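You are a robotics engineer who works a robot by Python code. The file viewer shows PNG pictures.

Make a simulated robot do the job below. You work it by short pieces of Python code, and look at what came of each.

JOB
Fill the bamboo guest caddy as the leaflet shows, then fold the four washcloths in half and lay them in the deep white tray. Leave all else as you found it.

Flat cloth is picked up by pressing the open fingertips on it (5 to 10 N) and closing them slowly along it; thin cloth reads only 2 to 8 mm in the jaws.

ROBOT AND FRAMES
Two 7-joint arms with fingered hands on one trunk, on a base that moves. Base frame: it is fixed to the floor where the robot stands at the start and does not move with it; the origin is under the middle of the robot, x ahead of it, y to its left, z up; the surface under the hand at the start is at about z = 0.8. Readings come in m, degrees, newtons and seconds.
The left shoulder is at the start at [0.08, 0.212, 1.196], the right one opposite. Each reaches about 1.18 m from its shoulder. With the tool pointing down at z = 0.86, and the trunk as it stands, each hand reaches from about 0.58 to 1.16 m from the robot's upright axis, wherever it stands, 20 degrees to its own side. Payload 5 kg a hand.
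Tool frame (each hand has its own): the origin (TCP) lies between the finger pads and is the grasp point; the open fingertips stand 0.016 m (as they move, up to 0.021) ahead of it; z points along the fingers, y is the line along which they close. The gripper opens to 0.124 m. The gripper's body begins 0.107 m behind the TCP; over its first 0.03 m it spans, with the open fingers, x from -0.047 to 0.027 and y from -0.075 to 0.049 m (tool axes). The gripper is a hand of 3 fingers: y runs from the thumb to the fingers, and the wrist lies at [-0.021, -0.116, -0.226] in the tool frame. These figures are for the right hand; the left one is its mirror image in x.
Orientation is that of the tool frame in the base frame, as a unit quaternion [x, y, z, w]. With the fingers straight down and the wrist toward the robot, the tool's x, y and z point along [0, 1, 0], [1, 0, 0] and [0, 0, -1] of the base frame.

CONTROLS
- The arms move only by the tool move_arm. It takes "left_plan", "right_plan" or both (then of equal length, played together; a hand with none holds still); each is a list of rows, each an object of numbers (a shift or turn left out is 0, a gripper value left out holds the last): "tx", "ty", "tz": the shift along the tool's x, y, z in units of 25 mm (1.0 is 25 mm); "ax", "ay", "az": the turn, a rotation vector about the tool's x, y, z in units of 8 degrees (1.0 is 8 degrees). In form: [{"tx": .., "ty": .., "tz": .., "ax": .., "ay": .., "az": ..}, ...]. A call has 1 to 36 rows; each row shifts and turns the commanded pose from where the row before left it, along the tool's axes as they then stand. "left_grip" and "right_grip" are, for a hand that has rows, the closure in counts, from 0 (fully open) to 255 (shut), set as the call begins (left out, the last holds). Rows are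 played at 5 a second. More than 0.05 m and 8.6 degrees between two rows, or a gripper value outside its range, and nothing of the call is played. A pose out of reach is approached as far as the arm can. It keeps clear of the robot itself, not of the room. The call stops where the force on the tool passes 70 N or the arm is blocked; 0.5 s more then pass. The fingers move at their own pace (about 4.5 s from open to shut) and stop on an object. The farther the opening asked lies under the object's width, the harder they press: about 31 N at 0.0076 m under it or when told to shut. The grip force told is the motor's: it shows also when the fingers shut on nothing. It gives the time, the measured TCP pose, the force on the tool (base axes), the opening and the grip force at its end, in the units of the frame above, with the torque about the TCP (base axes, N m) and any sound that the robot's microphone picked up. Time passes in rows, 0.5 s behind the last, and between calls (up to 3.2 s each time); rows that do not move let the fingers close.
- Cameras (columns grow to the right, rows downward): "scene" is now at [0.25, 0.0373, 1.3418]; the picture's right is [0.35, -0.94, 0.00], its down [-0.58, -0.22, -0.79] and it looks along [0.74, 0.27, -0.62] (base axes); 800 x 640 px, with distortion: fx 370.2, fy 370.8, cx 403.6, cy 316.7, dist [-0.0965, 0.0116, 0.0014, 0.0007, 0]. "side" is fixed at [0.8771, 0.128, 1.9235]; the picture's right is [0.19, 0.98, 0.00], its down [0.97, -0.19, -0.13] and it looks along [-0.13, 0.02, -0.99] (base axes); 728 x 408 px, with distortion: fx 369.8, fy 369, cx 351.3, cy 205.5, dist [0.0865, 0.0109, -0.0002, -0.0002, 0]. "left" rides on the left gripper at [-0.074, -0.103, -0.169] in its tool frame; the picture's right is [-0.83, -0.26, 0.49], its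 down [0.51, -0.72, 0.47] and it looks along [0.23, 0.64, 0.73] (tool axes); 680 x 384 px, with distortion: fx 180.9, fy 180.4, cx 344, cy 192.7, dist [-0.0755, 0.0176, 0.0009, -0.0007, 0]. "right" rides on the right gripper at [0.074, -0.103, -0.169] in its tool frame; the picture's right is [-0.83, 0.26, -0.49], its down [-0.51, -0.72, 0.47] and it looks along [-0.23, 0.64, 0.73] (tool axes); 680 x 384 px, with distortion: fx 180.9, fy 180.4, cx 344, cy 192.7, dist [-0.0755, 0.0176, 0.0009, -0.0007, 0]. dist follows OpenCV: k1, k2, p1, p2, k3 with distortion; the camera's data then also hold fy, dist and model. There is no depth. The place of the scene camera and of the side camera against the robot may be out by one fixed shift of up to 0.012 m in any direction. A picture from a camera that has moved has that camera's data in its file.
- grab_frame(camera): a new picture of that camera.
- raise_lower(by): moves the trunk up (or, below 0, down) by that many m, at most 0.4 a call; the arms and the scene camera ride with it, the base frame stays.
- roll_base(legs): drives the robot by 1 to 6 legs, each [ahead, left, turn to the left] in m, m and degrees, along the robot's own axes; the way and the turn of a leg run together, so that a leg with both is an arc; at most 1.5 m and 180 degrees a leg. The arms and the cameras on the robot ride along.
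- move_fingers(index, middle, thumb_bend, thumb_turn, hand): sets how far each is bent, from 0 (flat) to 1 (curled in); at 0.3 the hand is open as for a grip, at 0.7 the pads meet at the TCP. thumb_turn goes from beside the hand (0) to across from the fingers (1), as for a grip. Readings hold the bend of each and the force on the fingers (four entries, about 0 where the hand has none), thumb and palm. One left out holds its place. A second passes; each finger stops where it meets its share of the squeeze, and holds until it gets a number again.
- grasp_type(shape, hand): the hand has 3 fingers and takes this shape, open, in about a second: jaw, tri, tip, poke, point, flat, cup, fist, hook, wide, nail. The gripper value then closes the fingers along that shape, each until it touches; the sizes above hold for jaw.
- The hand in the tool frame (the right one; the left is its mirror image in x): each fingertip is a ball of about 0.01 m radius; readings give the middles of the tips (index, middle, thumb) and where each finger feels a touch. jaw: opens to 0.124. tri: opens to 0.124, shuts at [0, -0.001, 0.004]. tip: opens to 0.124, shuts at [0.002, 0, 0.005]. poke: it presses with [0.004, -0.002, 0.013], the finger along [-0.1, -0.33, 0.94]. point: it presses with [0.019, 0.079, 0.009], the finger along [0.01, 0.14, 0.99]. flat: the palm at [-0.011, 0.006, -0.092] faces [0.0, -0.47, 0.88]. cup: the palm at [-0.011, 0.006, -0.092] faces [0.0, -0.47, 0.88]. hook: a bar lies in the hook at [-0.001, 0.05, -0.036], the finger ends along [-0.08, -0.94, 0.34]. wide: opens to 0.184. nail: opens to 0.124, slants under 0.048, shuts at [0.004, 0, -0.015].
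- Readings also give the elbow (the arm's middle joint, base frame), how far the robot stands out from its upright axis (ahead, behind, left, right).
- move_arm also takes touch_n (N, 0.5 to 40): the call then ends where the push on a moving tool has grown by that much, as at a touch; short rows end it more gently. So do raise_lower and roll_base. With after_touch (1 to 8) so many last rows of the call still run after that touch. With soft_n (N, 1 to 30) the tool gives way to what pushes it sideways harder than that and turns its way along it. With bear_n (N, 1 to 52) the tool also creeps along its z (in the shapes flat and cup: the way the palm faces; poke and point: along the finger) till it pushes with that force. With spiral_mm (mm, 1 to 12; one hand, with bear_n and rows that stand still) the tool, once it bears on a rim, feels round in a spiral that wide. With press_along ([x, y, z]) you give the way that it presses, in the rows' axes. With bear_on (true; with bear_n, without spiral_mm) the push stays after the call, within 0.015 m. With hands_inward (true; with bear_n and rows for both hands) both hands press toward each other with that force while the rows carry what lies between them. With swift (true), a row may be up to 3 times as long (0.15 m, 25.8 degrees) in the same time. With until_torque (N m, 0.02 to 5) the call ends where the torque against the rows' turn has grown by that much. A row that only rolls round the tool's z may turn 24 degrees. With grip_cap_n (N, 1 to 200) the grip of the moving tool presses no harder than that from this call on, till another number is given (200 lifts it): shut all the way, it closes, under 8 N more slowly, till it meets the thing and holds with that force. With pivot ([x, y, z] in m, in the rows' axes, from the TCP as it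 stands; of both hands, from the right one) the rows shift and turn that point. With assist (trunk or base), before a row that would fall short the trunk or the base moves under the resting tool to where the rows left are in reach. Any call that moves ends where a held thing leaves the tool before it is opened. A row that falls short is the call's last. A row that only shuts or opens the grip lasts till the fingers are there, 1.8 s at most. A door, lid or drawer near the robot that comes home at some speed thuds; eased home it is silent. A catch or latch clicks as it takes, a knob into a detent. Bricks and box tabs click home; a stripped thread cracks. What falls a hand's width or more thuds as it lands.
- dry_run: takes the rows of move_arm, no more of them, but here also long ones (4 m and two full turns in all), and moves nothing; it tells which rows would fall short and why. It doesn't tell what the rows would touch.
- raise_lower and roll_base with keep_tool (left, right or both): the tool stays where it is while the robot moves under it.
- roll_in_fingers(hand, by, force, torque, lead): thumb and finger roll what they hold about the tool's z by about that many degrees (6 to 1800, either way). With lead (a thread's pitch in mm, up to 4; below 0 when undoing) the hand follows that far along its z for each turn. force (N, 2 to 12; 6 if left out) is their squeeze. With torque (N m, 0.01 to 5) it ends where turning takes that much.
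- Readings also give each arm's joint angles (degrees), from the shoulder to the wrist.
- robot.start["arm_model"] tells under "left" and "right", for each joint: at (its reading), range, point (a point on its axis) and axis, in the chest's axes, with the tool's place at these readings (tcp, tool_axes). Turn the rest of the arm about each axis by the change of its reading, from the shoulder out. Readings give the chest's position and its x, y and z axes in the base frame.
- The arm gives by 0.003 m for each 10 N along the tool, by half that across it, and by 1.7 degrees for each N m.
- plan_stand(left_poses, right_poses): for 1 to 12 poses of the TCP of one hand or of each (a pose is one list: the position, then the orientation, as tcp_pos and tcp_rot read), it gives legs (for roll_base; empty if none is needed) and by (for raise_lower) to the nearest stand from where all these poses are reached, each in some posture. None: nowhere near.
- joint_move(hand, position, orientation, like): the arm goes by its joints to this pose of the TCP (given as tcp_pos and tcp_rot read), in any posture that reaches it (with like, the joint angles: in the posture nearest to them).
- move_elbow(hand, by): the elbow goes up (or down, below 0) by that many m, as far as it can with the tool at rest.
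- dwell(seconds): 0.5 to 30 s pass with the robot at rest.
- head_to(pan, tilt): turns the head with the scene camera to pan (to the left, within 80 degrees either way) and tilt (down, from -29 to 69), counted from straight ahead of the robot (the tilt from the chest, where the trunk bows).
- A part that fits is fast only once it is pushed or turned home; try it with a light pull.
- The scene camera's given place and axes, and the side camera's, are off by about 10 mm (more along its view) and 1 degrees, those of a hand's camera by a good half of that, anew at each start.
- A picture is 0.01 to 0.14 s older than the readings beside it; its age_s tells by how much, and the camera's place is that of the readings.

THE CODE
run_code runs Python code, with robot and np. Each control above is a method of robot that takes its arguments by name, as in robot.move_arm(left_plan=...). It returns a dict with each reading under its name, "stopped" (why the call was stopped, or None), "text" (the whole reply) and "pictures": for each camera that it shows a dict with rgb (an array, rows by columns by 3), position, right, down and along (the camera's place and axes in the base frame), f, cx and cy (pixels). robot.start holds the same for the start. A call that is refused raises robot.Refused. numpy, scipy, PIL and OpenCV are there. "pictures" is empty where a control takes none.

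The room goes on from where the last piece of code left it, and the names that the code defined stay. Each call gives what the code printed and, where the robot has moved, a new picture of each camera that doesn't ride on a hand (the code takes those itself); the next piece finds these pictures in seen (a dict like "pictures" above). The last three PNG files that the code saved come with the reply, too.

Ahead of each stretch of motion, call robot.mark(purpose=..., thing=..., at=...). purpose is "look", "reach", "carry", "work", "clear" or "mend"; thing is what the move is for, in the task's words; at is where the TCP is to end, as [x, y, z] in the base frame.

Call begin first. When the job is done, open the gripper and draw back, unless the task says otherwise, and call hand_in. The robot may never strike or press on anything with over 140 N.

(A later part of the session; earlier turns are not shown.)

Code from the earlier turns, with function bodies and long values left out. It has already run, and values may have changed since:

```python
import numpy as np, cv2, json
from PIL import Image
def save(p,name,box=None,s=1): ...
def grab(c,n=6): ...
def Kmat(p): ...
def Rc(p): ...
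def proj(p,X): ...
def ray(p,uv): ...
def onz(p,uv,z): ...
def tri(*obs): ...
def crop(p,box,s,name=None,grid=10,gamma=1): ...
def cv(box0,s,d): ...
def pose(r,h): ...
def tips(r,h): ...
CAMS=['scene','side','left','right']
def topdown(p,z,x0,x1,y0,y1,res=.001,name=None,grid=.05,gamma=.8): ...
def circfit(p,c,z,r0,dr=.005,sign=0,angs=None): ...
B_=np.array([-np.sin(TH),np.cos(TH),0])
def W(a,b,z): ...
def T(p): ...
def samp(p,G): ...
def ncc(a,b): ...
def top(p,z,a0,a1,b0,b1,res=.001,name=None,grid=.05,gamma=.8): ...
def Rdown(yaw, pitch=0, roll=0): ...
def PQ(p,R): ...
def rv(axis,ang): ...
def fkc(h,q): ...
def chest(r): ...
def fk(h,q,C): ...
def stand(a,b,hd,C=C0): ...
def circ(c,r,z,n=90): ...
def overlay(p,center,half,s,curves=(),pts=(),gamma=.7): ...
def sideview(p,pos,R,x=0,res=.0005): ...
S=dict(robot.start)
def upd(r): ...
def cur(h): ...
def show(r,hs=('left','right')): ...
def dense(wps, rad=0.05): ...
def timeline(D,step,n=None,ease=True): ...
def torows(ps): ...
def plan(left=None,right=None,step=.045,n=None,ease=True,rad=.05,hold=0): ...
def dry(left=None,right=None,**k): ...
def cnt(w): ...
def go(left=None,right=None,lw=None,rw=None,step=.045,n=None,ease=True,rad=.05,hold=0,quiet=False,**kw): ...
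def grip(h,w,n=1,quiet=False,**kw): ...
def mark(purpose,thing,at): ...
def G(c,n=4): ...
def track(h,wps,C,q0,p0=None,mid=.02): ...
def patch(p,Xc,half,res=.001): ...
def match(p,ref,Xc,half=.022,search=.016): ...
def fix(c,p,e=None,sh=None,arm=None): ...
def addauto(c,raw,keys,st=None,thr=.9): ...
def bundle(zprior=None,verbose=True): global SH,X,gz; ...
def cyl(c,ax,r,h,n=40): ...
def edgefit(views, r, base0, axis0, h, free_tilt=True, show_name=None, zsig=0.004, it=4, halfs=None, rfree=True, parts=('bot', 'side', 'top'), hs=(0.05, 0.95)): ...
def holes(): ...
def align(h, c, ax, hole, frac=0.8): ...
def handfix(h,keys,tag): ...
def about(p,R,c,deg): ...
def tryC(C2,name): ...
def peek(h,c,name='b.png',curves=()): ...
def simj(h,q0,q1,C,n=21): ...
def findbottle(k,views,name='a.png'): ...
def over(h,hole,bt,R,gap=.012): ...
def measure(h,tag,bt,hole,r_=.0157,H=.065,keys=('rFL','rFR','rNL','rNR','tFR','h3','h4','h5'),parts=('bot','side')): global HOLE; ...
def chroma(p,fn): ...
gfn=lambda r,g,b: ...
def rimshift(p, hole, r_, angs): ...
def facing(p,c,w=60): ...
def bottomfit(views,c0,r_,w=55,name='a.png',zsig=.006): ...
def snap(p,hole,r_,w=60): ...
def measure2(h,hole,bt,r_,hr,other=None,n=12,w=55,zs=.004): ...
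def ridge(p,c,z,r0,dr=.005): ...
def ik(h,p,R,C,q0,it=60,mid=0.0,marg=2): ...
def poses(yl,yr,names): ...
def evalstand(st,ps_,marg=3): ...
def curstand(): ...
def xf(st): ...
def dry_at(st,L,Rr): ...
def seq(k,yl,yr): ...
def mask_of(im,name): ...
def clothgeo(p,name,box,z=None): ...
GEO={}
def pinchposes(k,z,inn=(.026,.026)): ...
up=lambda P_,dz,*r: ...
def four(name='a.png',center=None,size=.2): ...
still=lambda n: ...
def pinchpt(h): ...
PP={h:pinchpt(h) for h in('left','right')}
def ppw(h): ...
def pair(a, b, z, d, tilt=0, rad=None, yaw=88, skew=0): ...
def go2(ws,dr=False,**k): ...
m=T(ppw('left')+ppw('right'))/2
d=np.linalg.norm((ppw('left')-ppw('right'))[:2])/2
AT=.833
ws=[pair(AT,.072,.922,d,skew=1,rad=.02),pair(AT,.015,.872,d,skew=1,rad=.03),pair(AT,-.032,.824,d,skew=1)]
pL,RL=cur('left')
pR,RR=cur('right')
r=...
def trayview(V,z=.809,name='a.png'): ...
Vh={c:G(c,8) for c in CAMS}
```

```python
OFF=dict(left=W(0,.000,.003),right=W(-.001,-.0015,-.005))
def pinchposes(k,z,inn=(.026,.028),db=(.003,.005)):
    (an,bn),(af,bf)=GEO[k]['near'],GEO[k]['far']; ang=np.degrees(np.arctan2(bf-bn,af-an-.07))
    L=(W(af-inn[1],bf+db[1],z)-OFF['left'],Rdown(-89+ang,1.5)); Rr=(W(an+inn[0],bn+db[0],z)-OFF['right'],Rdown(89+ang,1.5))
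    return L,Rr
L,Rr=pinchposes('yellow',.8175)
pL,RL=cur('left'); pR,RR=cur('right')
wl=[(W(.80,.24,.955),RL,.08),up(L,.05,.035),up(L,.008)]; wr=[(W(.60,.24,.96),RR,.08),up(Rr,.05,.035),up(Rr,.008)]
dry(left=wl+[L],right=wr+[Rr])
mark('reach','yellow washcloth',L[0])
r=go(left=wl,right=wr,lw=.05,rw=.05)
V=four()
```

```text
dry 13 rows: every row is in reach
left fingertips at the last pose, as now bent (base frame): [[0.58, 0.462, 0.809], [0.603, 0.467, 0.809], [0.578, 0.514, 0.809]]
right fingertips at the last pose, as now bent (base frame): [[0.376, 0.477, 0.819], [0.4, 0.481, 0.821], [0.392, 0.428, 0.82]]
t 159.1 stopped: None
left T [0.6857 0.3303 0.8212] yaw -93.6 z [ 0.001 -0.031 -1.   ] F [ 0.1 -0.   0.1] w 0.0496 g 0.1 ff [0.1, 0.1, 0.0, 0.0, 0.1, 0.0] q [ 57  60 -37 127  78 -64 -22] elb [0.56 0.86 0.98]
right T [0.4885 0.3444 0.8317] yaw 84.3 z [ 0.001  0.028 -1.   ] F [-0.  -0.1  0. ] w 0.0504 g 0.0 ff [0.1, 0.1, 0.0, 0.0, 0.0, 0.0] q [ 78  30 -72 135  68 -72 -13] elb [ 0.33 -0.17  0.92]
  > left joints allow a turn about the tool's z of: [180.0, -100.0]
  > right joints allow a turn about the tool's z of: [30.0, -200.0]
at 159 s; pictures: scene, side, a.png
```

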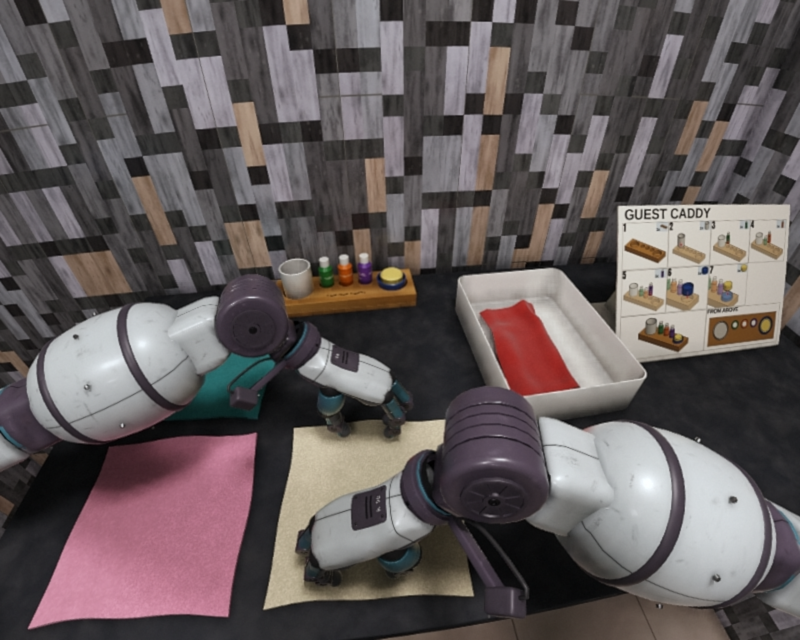

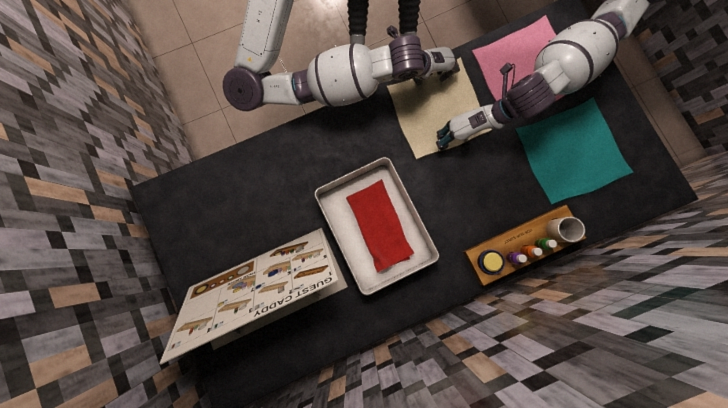

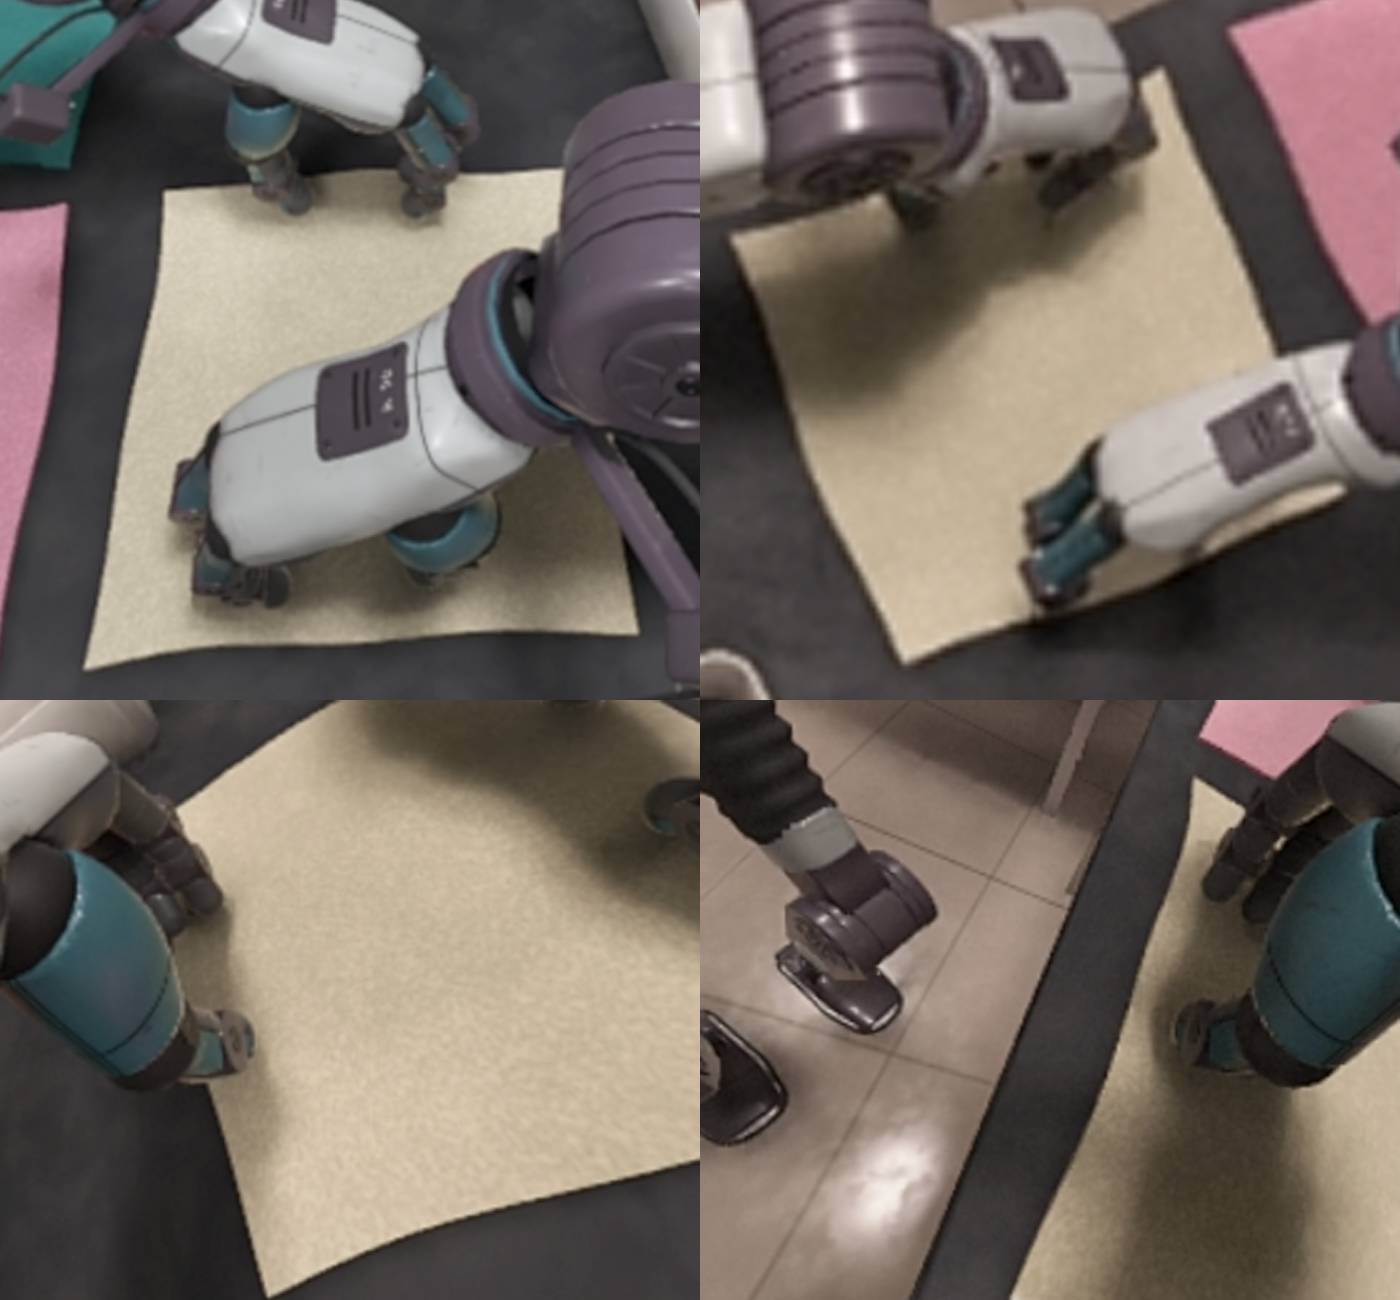

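```python
def pinch(k):
    global PP,m,d
    mark('work',k+' washcloth',cur('left')[0]-[0,0,.008])
    r=upd(robot.move_arm(left_plan=still(5),right_plan=still(5),bear_n=7)); show(r)
    r=upd(robot.move_arm(left_plan=still(10),right_plan=still(10),bear_n=7,left_grip=255,right_grip=255,grip_cap_n=25)); show(r)
    PP={h:pinchpt(h) for h in('left','right')}
    m=T(ppw('left')+ppw('right'))/2; d=np.linalg.norm((ppw('left')-ppw('right'))[:2])/2; print(PP,m,d)
pinch('yellow')
V=four('b.png')
```

```text
t 160.6 stopped: None
left T [0.6858 0.3293 0.8149] yaw -93.5 z [ 0.004 -0.027 -1.   ] F [-0.4  0.4  6.3] w 0.0504 g 0.1 ff [0.0, 0.0, 0.1, 0.1, 0.0, 0.0] q [ 56  60 -37 127  77 -64 -22] elb [0.56 0.86 0.98]
right T [0.4885 0.3444 0.8213] yaw 84.4 z [ 0.003  0.028 -1.   ] F [-0.3 -0.2  5.4] w 0.0501 g 0.0 ff [0.0, 0.0, 0.1, 0.0, 0.0, 0.0] q [ 78  30 -73 135  68 -72 -14] elb [ 0.33 -0.17  0.91]
  > left joints allow a turn about the tool's z of: [180.0, -100.0]
  > right joints allow a turn about the tool's z of: [40.0, -200.0]
t 165.4 stopped: None
left T [0.6855 0.3289 0.8149] yaw -93.6 z [ 0.005 -0.031 -1.   ] F [-0.1 -1.8  6.3] w 0.0031 g 24.8 ff [0.0, 0.1, 0.0, 0.0, 0.0, 0.1] q [ 56  60 -37 127  77 -64 -22] elb [0.56 0.86 0.98]
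right T [0.4885 0.3448 0.8233] yaw 84.4 z [ 0.005  0.03  -1.   ] F [ 1.3 -0.   7.4] w 0.0 g 25.3 ff [0.0, 0.0, 0.0, 0.0, 0.0, 0.1] q [ 78  30 -73 135  68 -72 -14] elb [ 0.33 -0.17  0.91]
  > left joints allow a turn about the tool's z of: [180.0, -100.0]
  > right joints allow a turn about the tool's z of: [40.0, -200.0]
{'left': array([ 0.    , -0.0045,  0.004 ]), 'right': array([ 0.    , -0.0057,  0.004 ])} [0.5864 0.3355 0.8139] 0.0994292401574669
at 165 s; pictures: scene, side, b.png
```

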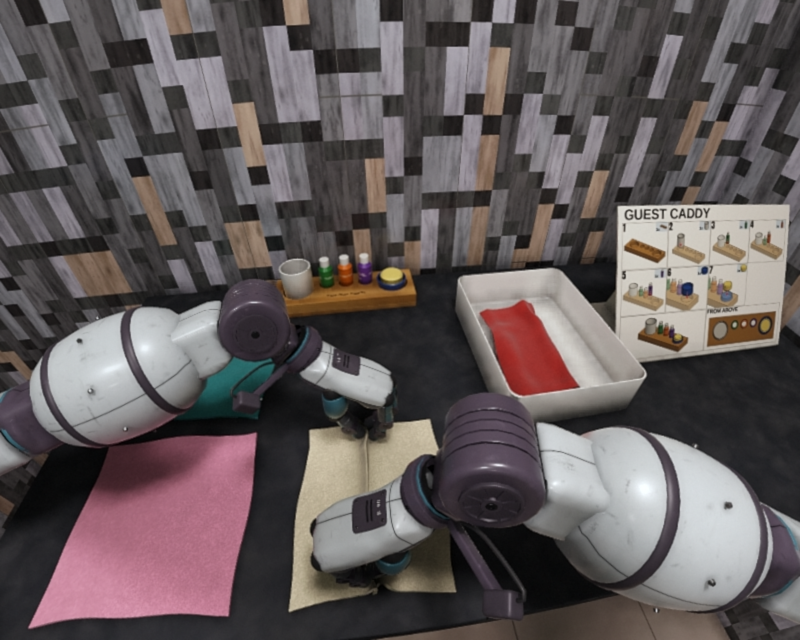

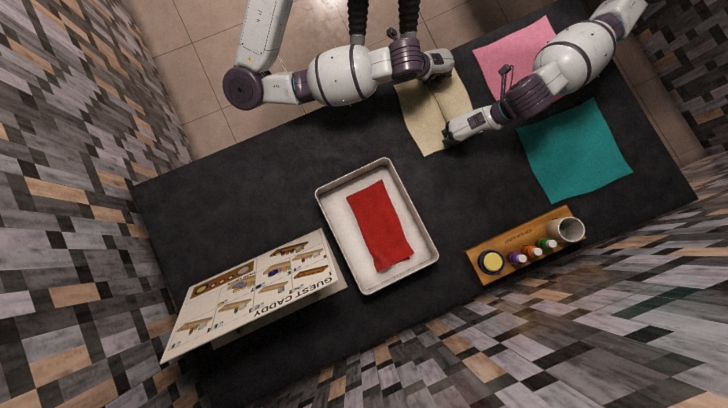

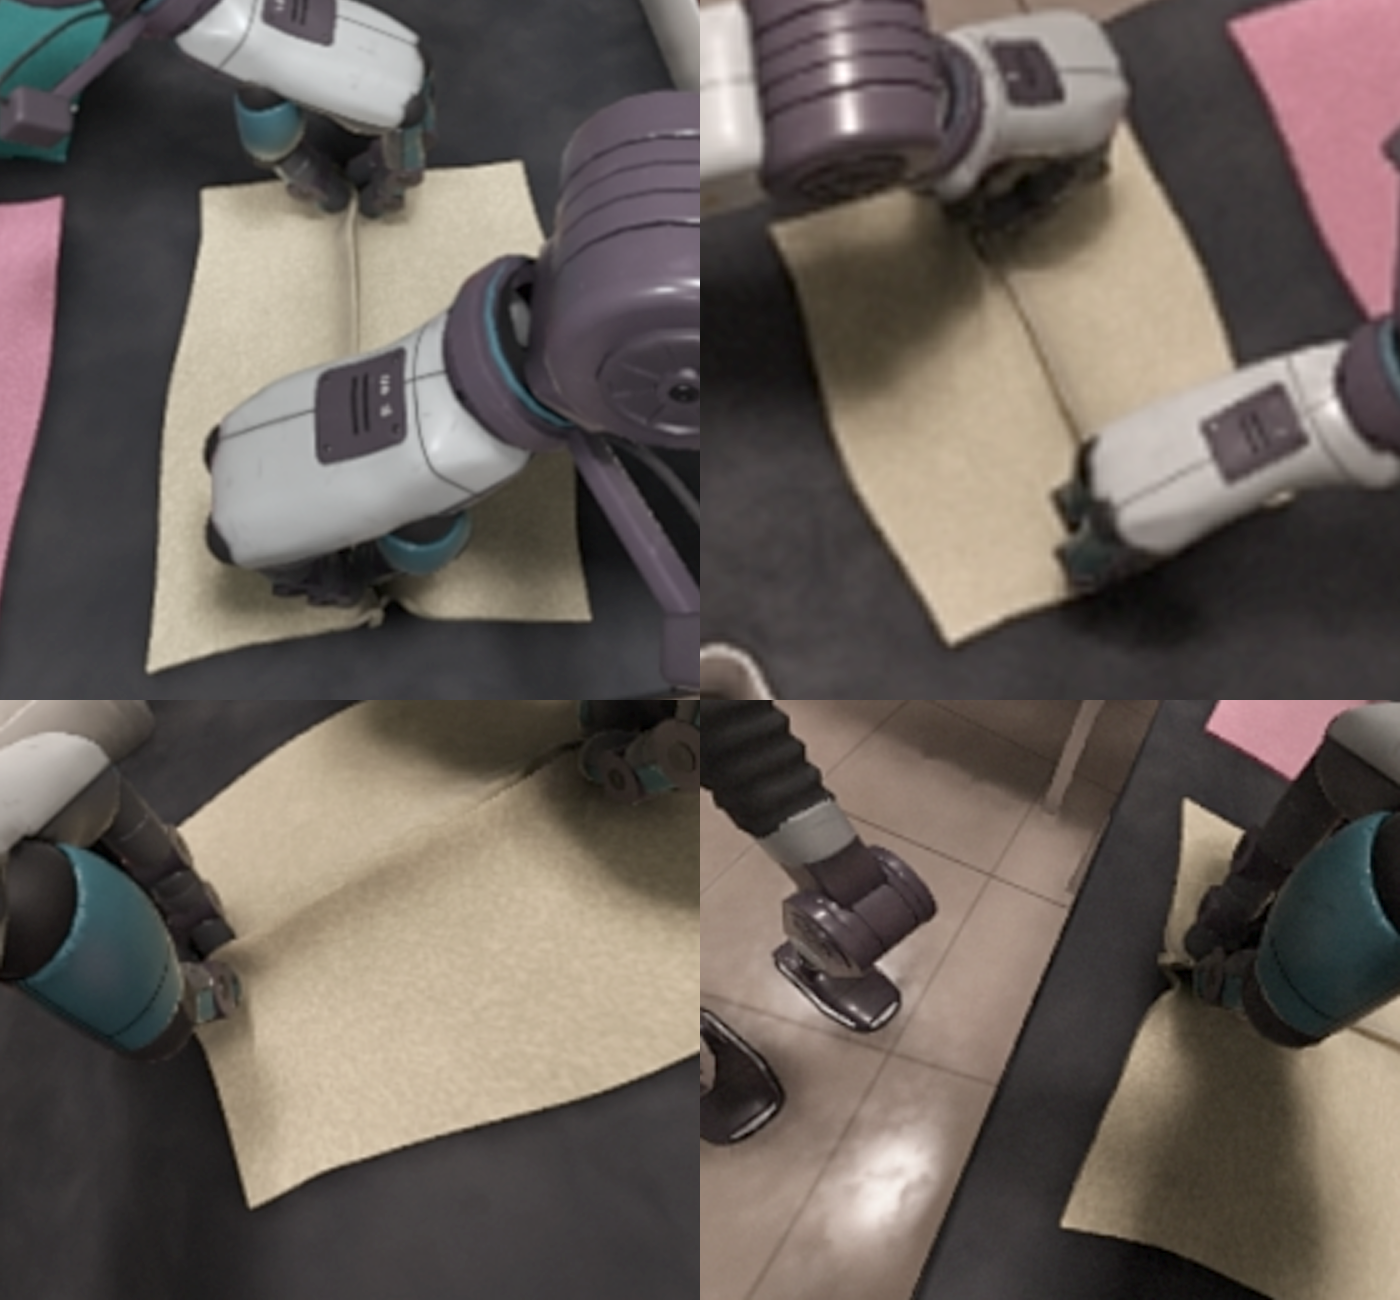

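```python
ws=[pair(m[0]+.004,m[1],.86,d,rad=.02,skew=-2),pair(m[0]+.05,m[1]-.005,.965,d,rad=.05)]
wc=[pair(.79,.24,1.035,d,rad=.06),pair(AT,.082,1.035,d,rad=.035,skew=1),pair(AT,.082,.955,d,skew=1)]
go2(ws+wc+[pair(AT,-.03,.83,d,skew=1)],dr=True)
r=go2(ws,step=.022)
V=four('b.png',center=W(m[0]+.05,m[1],.92))
```

```text
dry 19 rows: every row is in reach
left fingertips at the last pose, as now bent (base frame): [[0.908, 0.189, 0.822], [0.928, 0.201, 0.82], [0.906, 0.212, 0.823]]
right fingertips at the last pose, as now bent (base frame): [[0.711, 0.155, 0.832], [0.733, 0.164, 0.833], [0.724, 0.145, 0.834]]
t 166.5 stopped: stopped in row 4 (right hand): the held thing left the tool; the commanded pose is now the measured one
left T [0.6965 0.328  0.8699] yaw -89.9 z [-0.006 -0.019 -1.   ] F [-0.3 -0.1 -0.5] w 0.0017 g 24.9 ff [0.0, 0.0, 0.0, 0.0, 0.1, 0.0] q [ 61  60 -35 128  79 -68 -15] elb [0.57 0.85 0.99]
right T [0.4981 0.3451 0.879 ] yaw 86.3 z [-0.004  0.029 -1.   ] F [-0.1 -0.1 -0.5] w 0.0 g 22.7 ff [0.1, 0.0, 0.0, 0.1, 0.0, 0.0] q [ 83  28 -69 135  75 -76 -12] elb [ 0.36 -0.16  0.94]
  > left joints allow a turn about the tool's z of: [180.0, -90.0]
  > right joints allow a turn about the tool's z of: [30.0, -190.0]
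  > stopped in row 4 (right hand): the held thing left the tool; the commanded pose is now the measured one
at 167 s; pictures: scene, side, b.png
```

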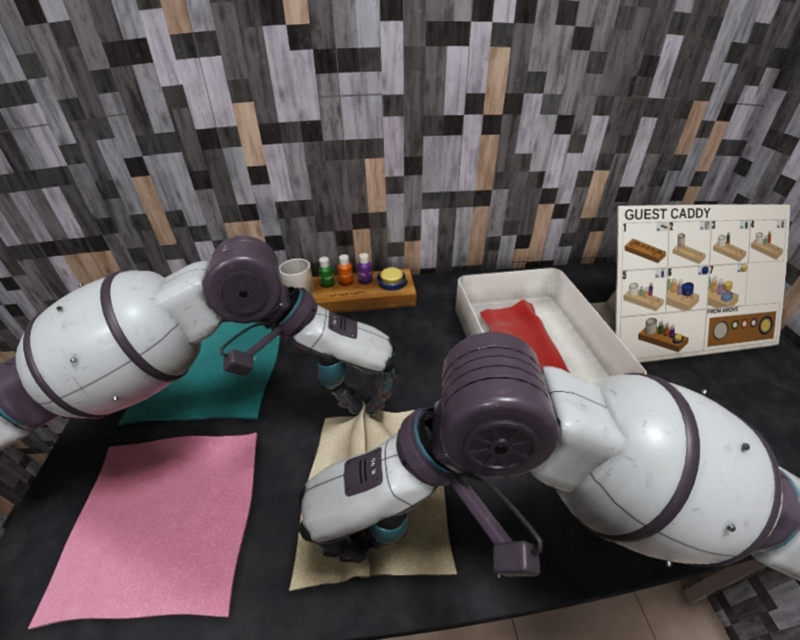

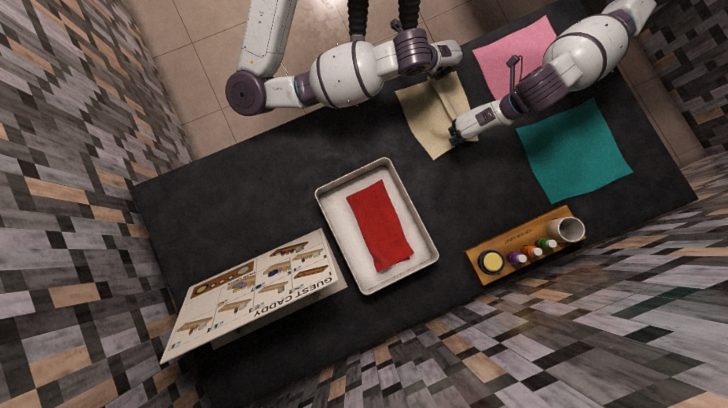

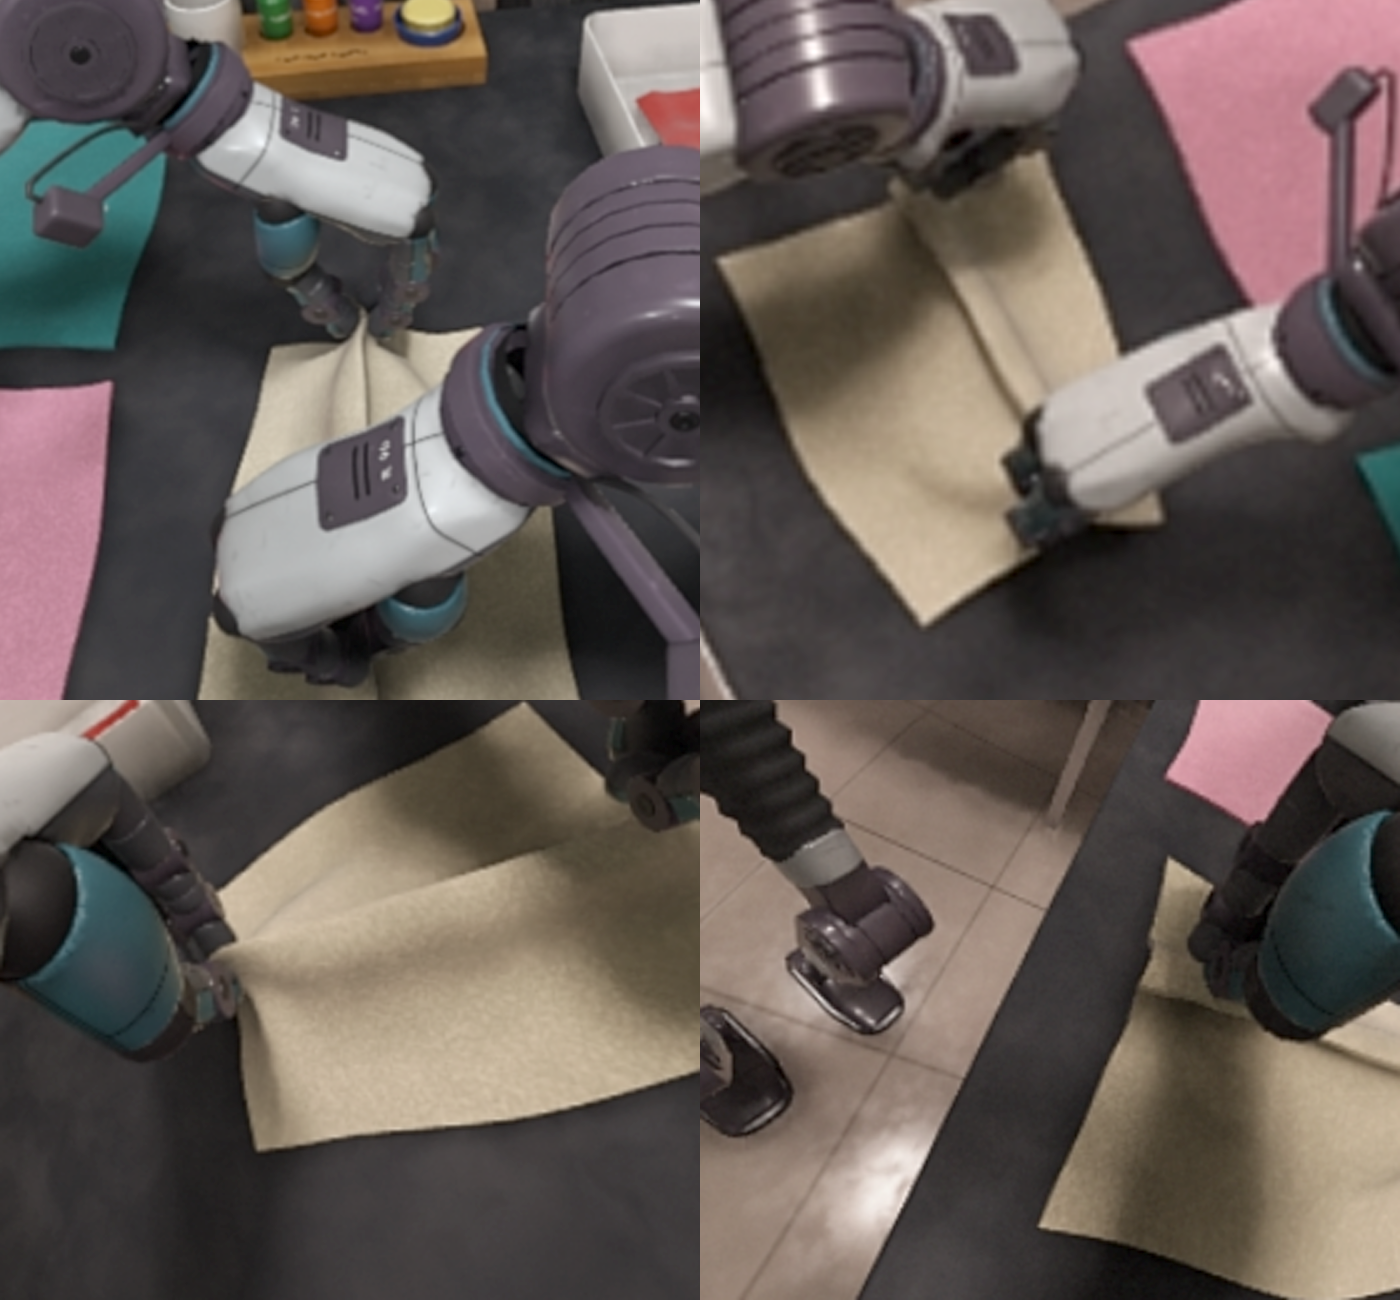

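```python
V={c:G(c,8) for c in CAMS}
Image.fromarray(np.hstack([top(V[c],.803,.43,.74,.19,.47,.0008,grid=.02,gamma=.7) for c in V])).save('a.png')
Image.fromarray(np.hstack([crop(V['scene'],(280,490,470,600),4,None,10,.6)[:440],crop(V['right'],(265,180,375,350),2.59,None,0,.6)[:440],crop(V['left'],(430,100,640,260),2.75,None,0,.6)[:440]][:2])).save('b.png')
crop(V['left'],(330,100,680,330),4,'c.png',0,.6)
print(S['right_fingertips'],S['right_bend'],S['left_fingertips'])
```

```text
[[0.0077, 0.0003, 0.0038], [-0.0155, 0.0017, 0.0034], [-0.0035, -0.008, 0.0012]] [0.72, 0.72, 0.68, 1.0] [[-0.0065, 0.0082, 0.0042], [0.0157, 0.002, 0.0048], [-0.0013, -0.0146, 0.0022]]
at 167 s; pictures: a.png, b.png, c.png
```

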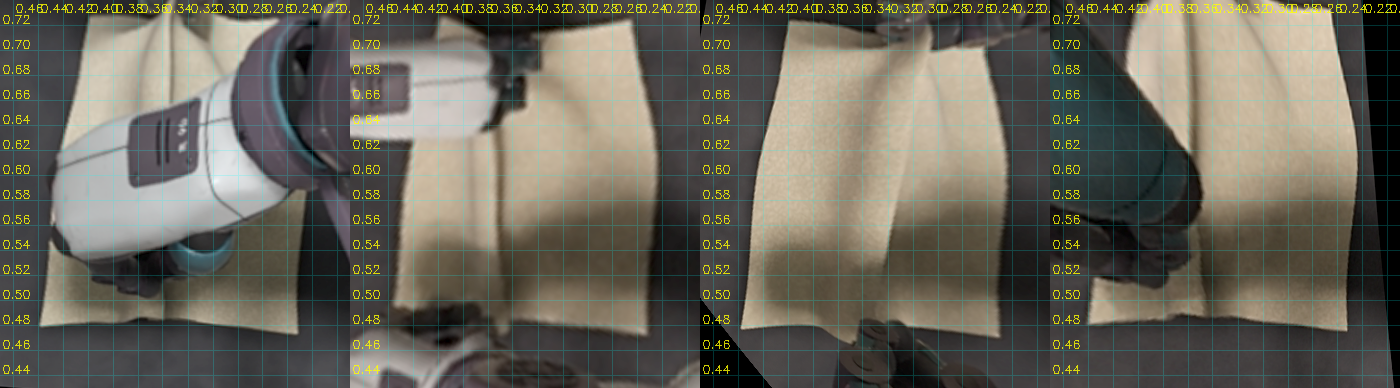

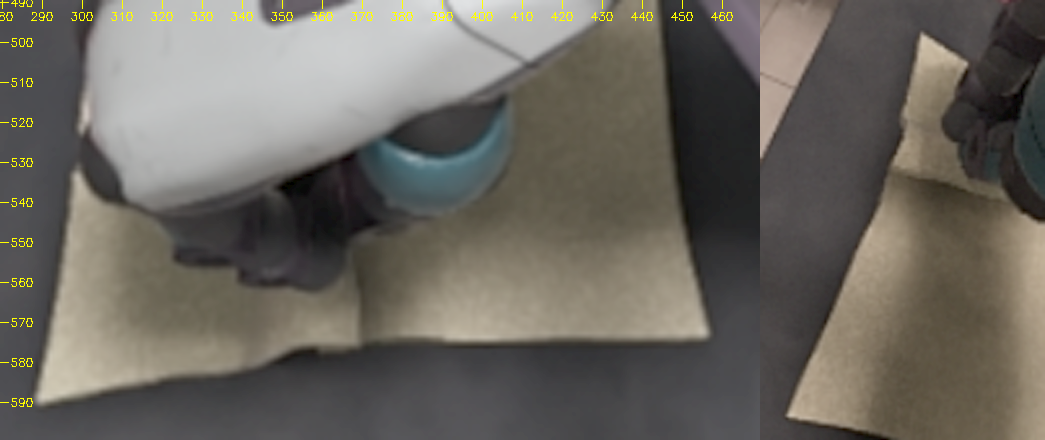

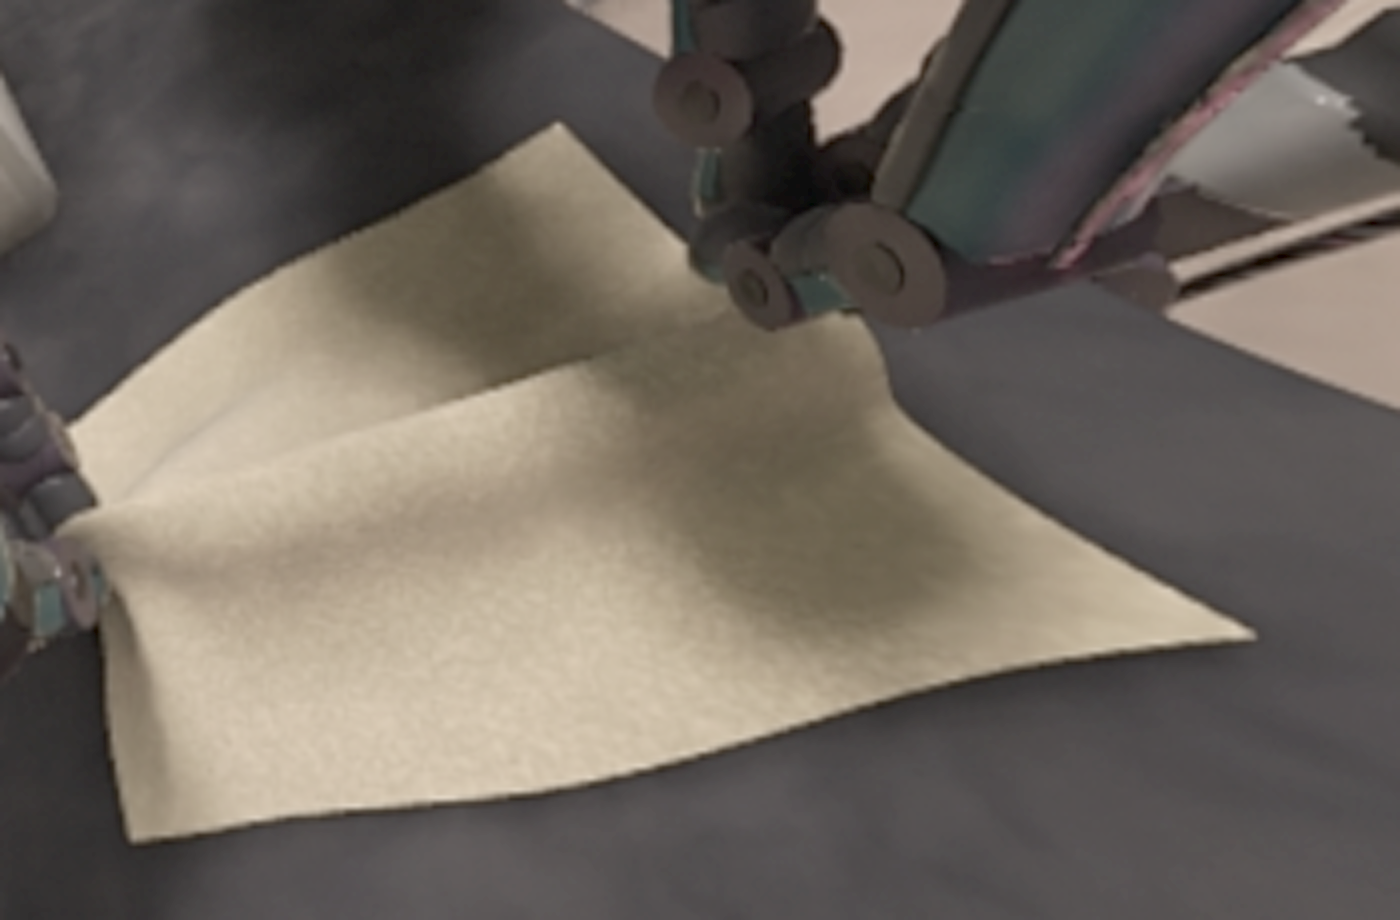

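```python
Rn=Rdown(87,1.5); pn=W(.509,.339,.8175)-OFF['right']
mark('mend','yellow washcloth',pn)
p,R=cur('right')
r=go(right=[(pn+[0,0,.045],Rn)],rw=.056,n=9)
r=go(right=[(pn+[0,0,.006],Rn)],step=.015)
V=four('a.png',center=W(.55,.335,.82),size=.16)
```

```text
t 169.3 stopped: None
right T [0.5095 0.3396 0.8677] yaw 87.2 z [ 0.004  0.028 -1.   ] F [ 0.4 -0.4 -0.1] w 0.0557 g 0.0 ff [0.1, 0.0, 0.0, 0.0, 0.0, 0.0] q [ 82  28 -69 134  75 -75 -15] elb [ 0.36 -0.17  0.94]
  > right joints allow a turn about the tool's z of: [40.0, -120.0]
t 170.5 stopped: None
right T [0.5101 0.3406 0.8281] yaw 86.8 z [ 0.001  0.022 -1.   ] F [ 0.2 -0.5  0. ] w 0.0557 g 0.1 ff [0.1, 0.1, 0.1, 0.1, 0.0, 0.0] q [ 79  29 -72 132  72 -73 -18] elb [ 0.34 -0.16  0.92]
  > right joints allow a turn about the tool's z of: [60.0, -110.0]
at 170 s; pictures: scene, side, a.png
```

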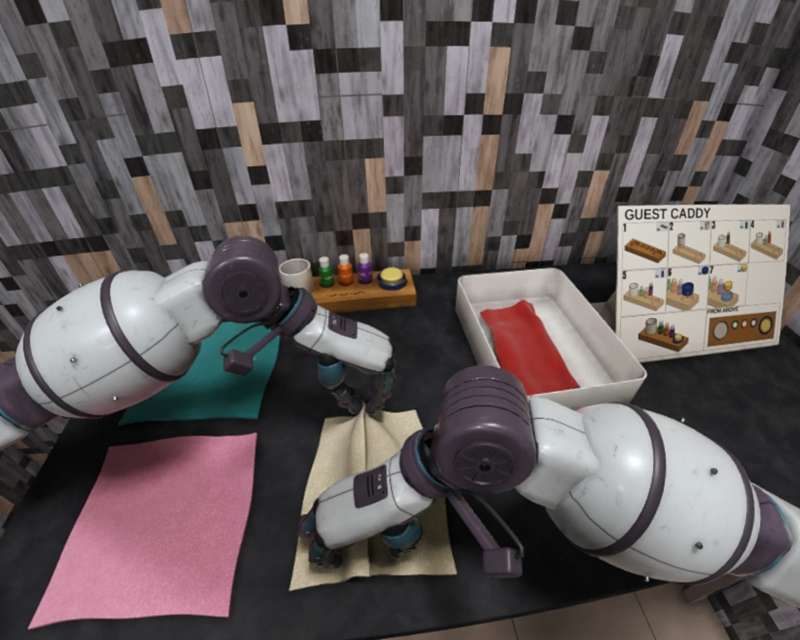

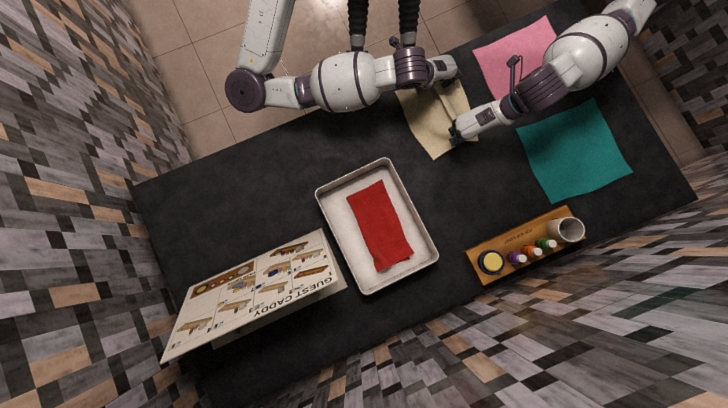

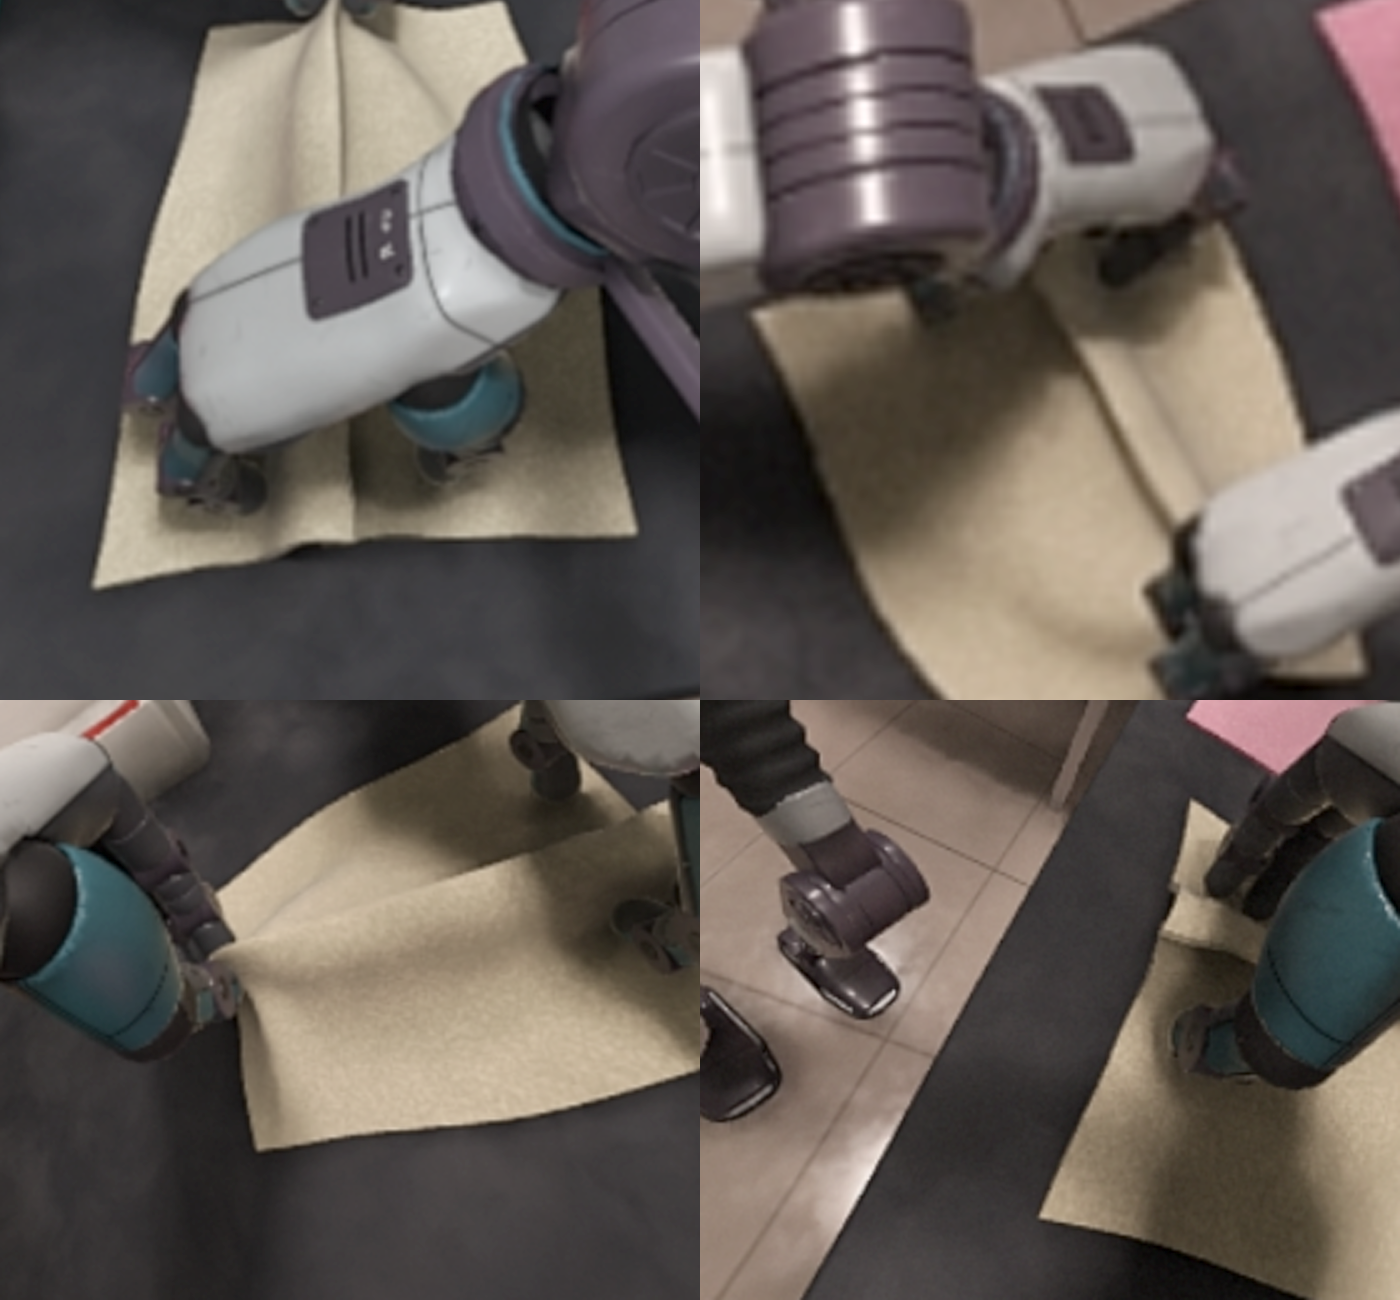

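```python
r=upd(robot.move_arm(right_plan=still(4),bear_n=7)); show(r,['right'])
r=upd(robot.move_arm(right_plan=still(11),bear_n=7,right_grip=255,grip_cap_n=25)); show(r,['right'])
print(S['right_fingertips'],S['right_bend'])
V=four('a.png',center=W(.55,.335,.82),size=.16)
crop(V['right'],(290,190,390,290),8,'b.png',0,.5)
```

```text
t 171.8 stopped: None
right T [0.51   0.3407 0.8214] yaw 87.0 z [ 0.004  0.024 -1.   ] F [ 0.9 -0.   6.2] w 0.0557 g 0.0 ff [0.0, 0.0, 0.0, 0.0, 0.0, 0.0] q [ 79  29 -72 131  71 -72 -18] elb [ 0.34 -0.16  0.92]
  > right joints allow a turn about the tool's z of: [90.0, -110.0]
t 176.3 stopped: None
right T [0.5106 0.3418 0.8213] yaw 87.0 z [ 0.006  0.023 -1.   ] F [2.1 2.3 8.2] w 0.0 g 24.9 ff [0.1, 0.0, 0.1, 0.1, 0.1, 0.1] q [ 79  29 -72 131  71 -72 -18] elb [ 0.34 -0.16  0.92]
  > right joints allow a turn about the tool's z of: [90.0, -110.0]
[[0.0125, 0.0021, 0.0058], [-0.0152, 0.002, 0.0047], [0.0019, -0.019, 0.0034]] [0.71, 0.72, 0.64, 1.0]
at 176 s; pictures: scene, side, a.png, b.png
```

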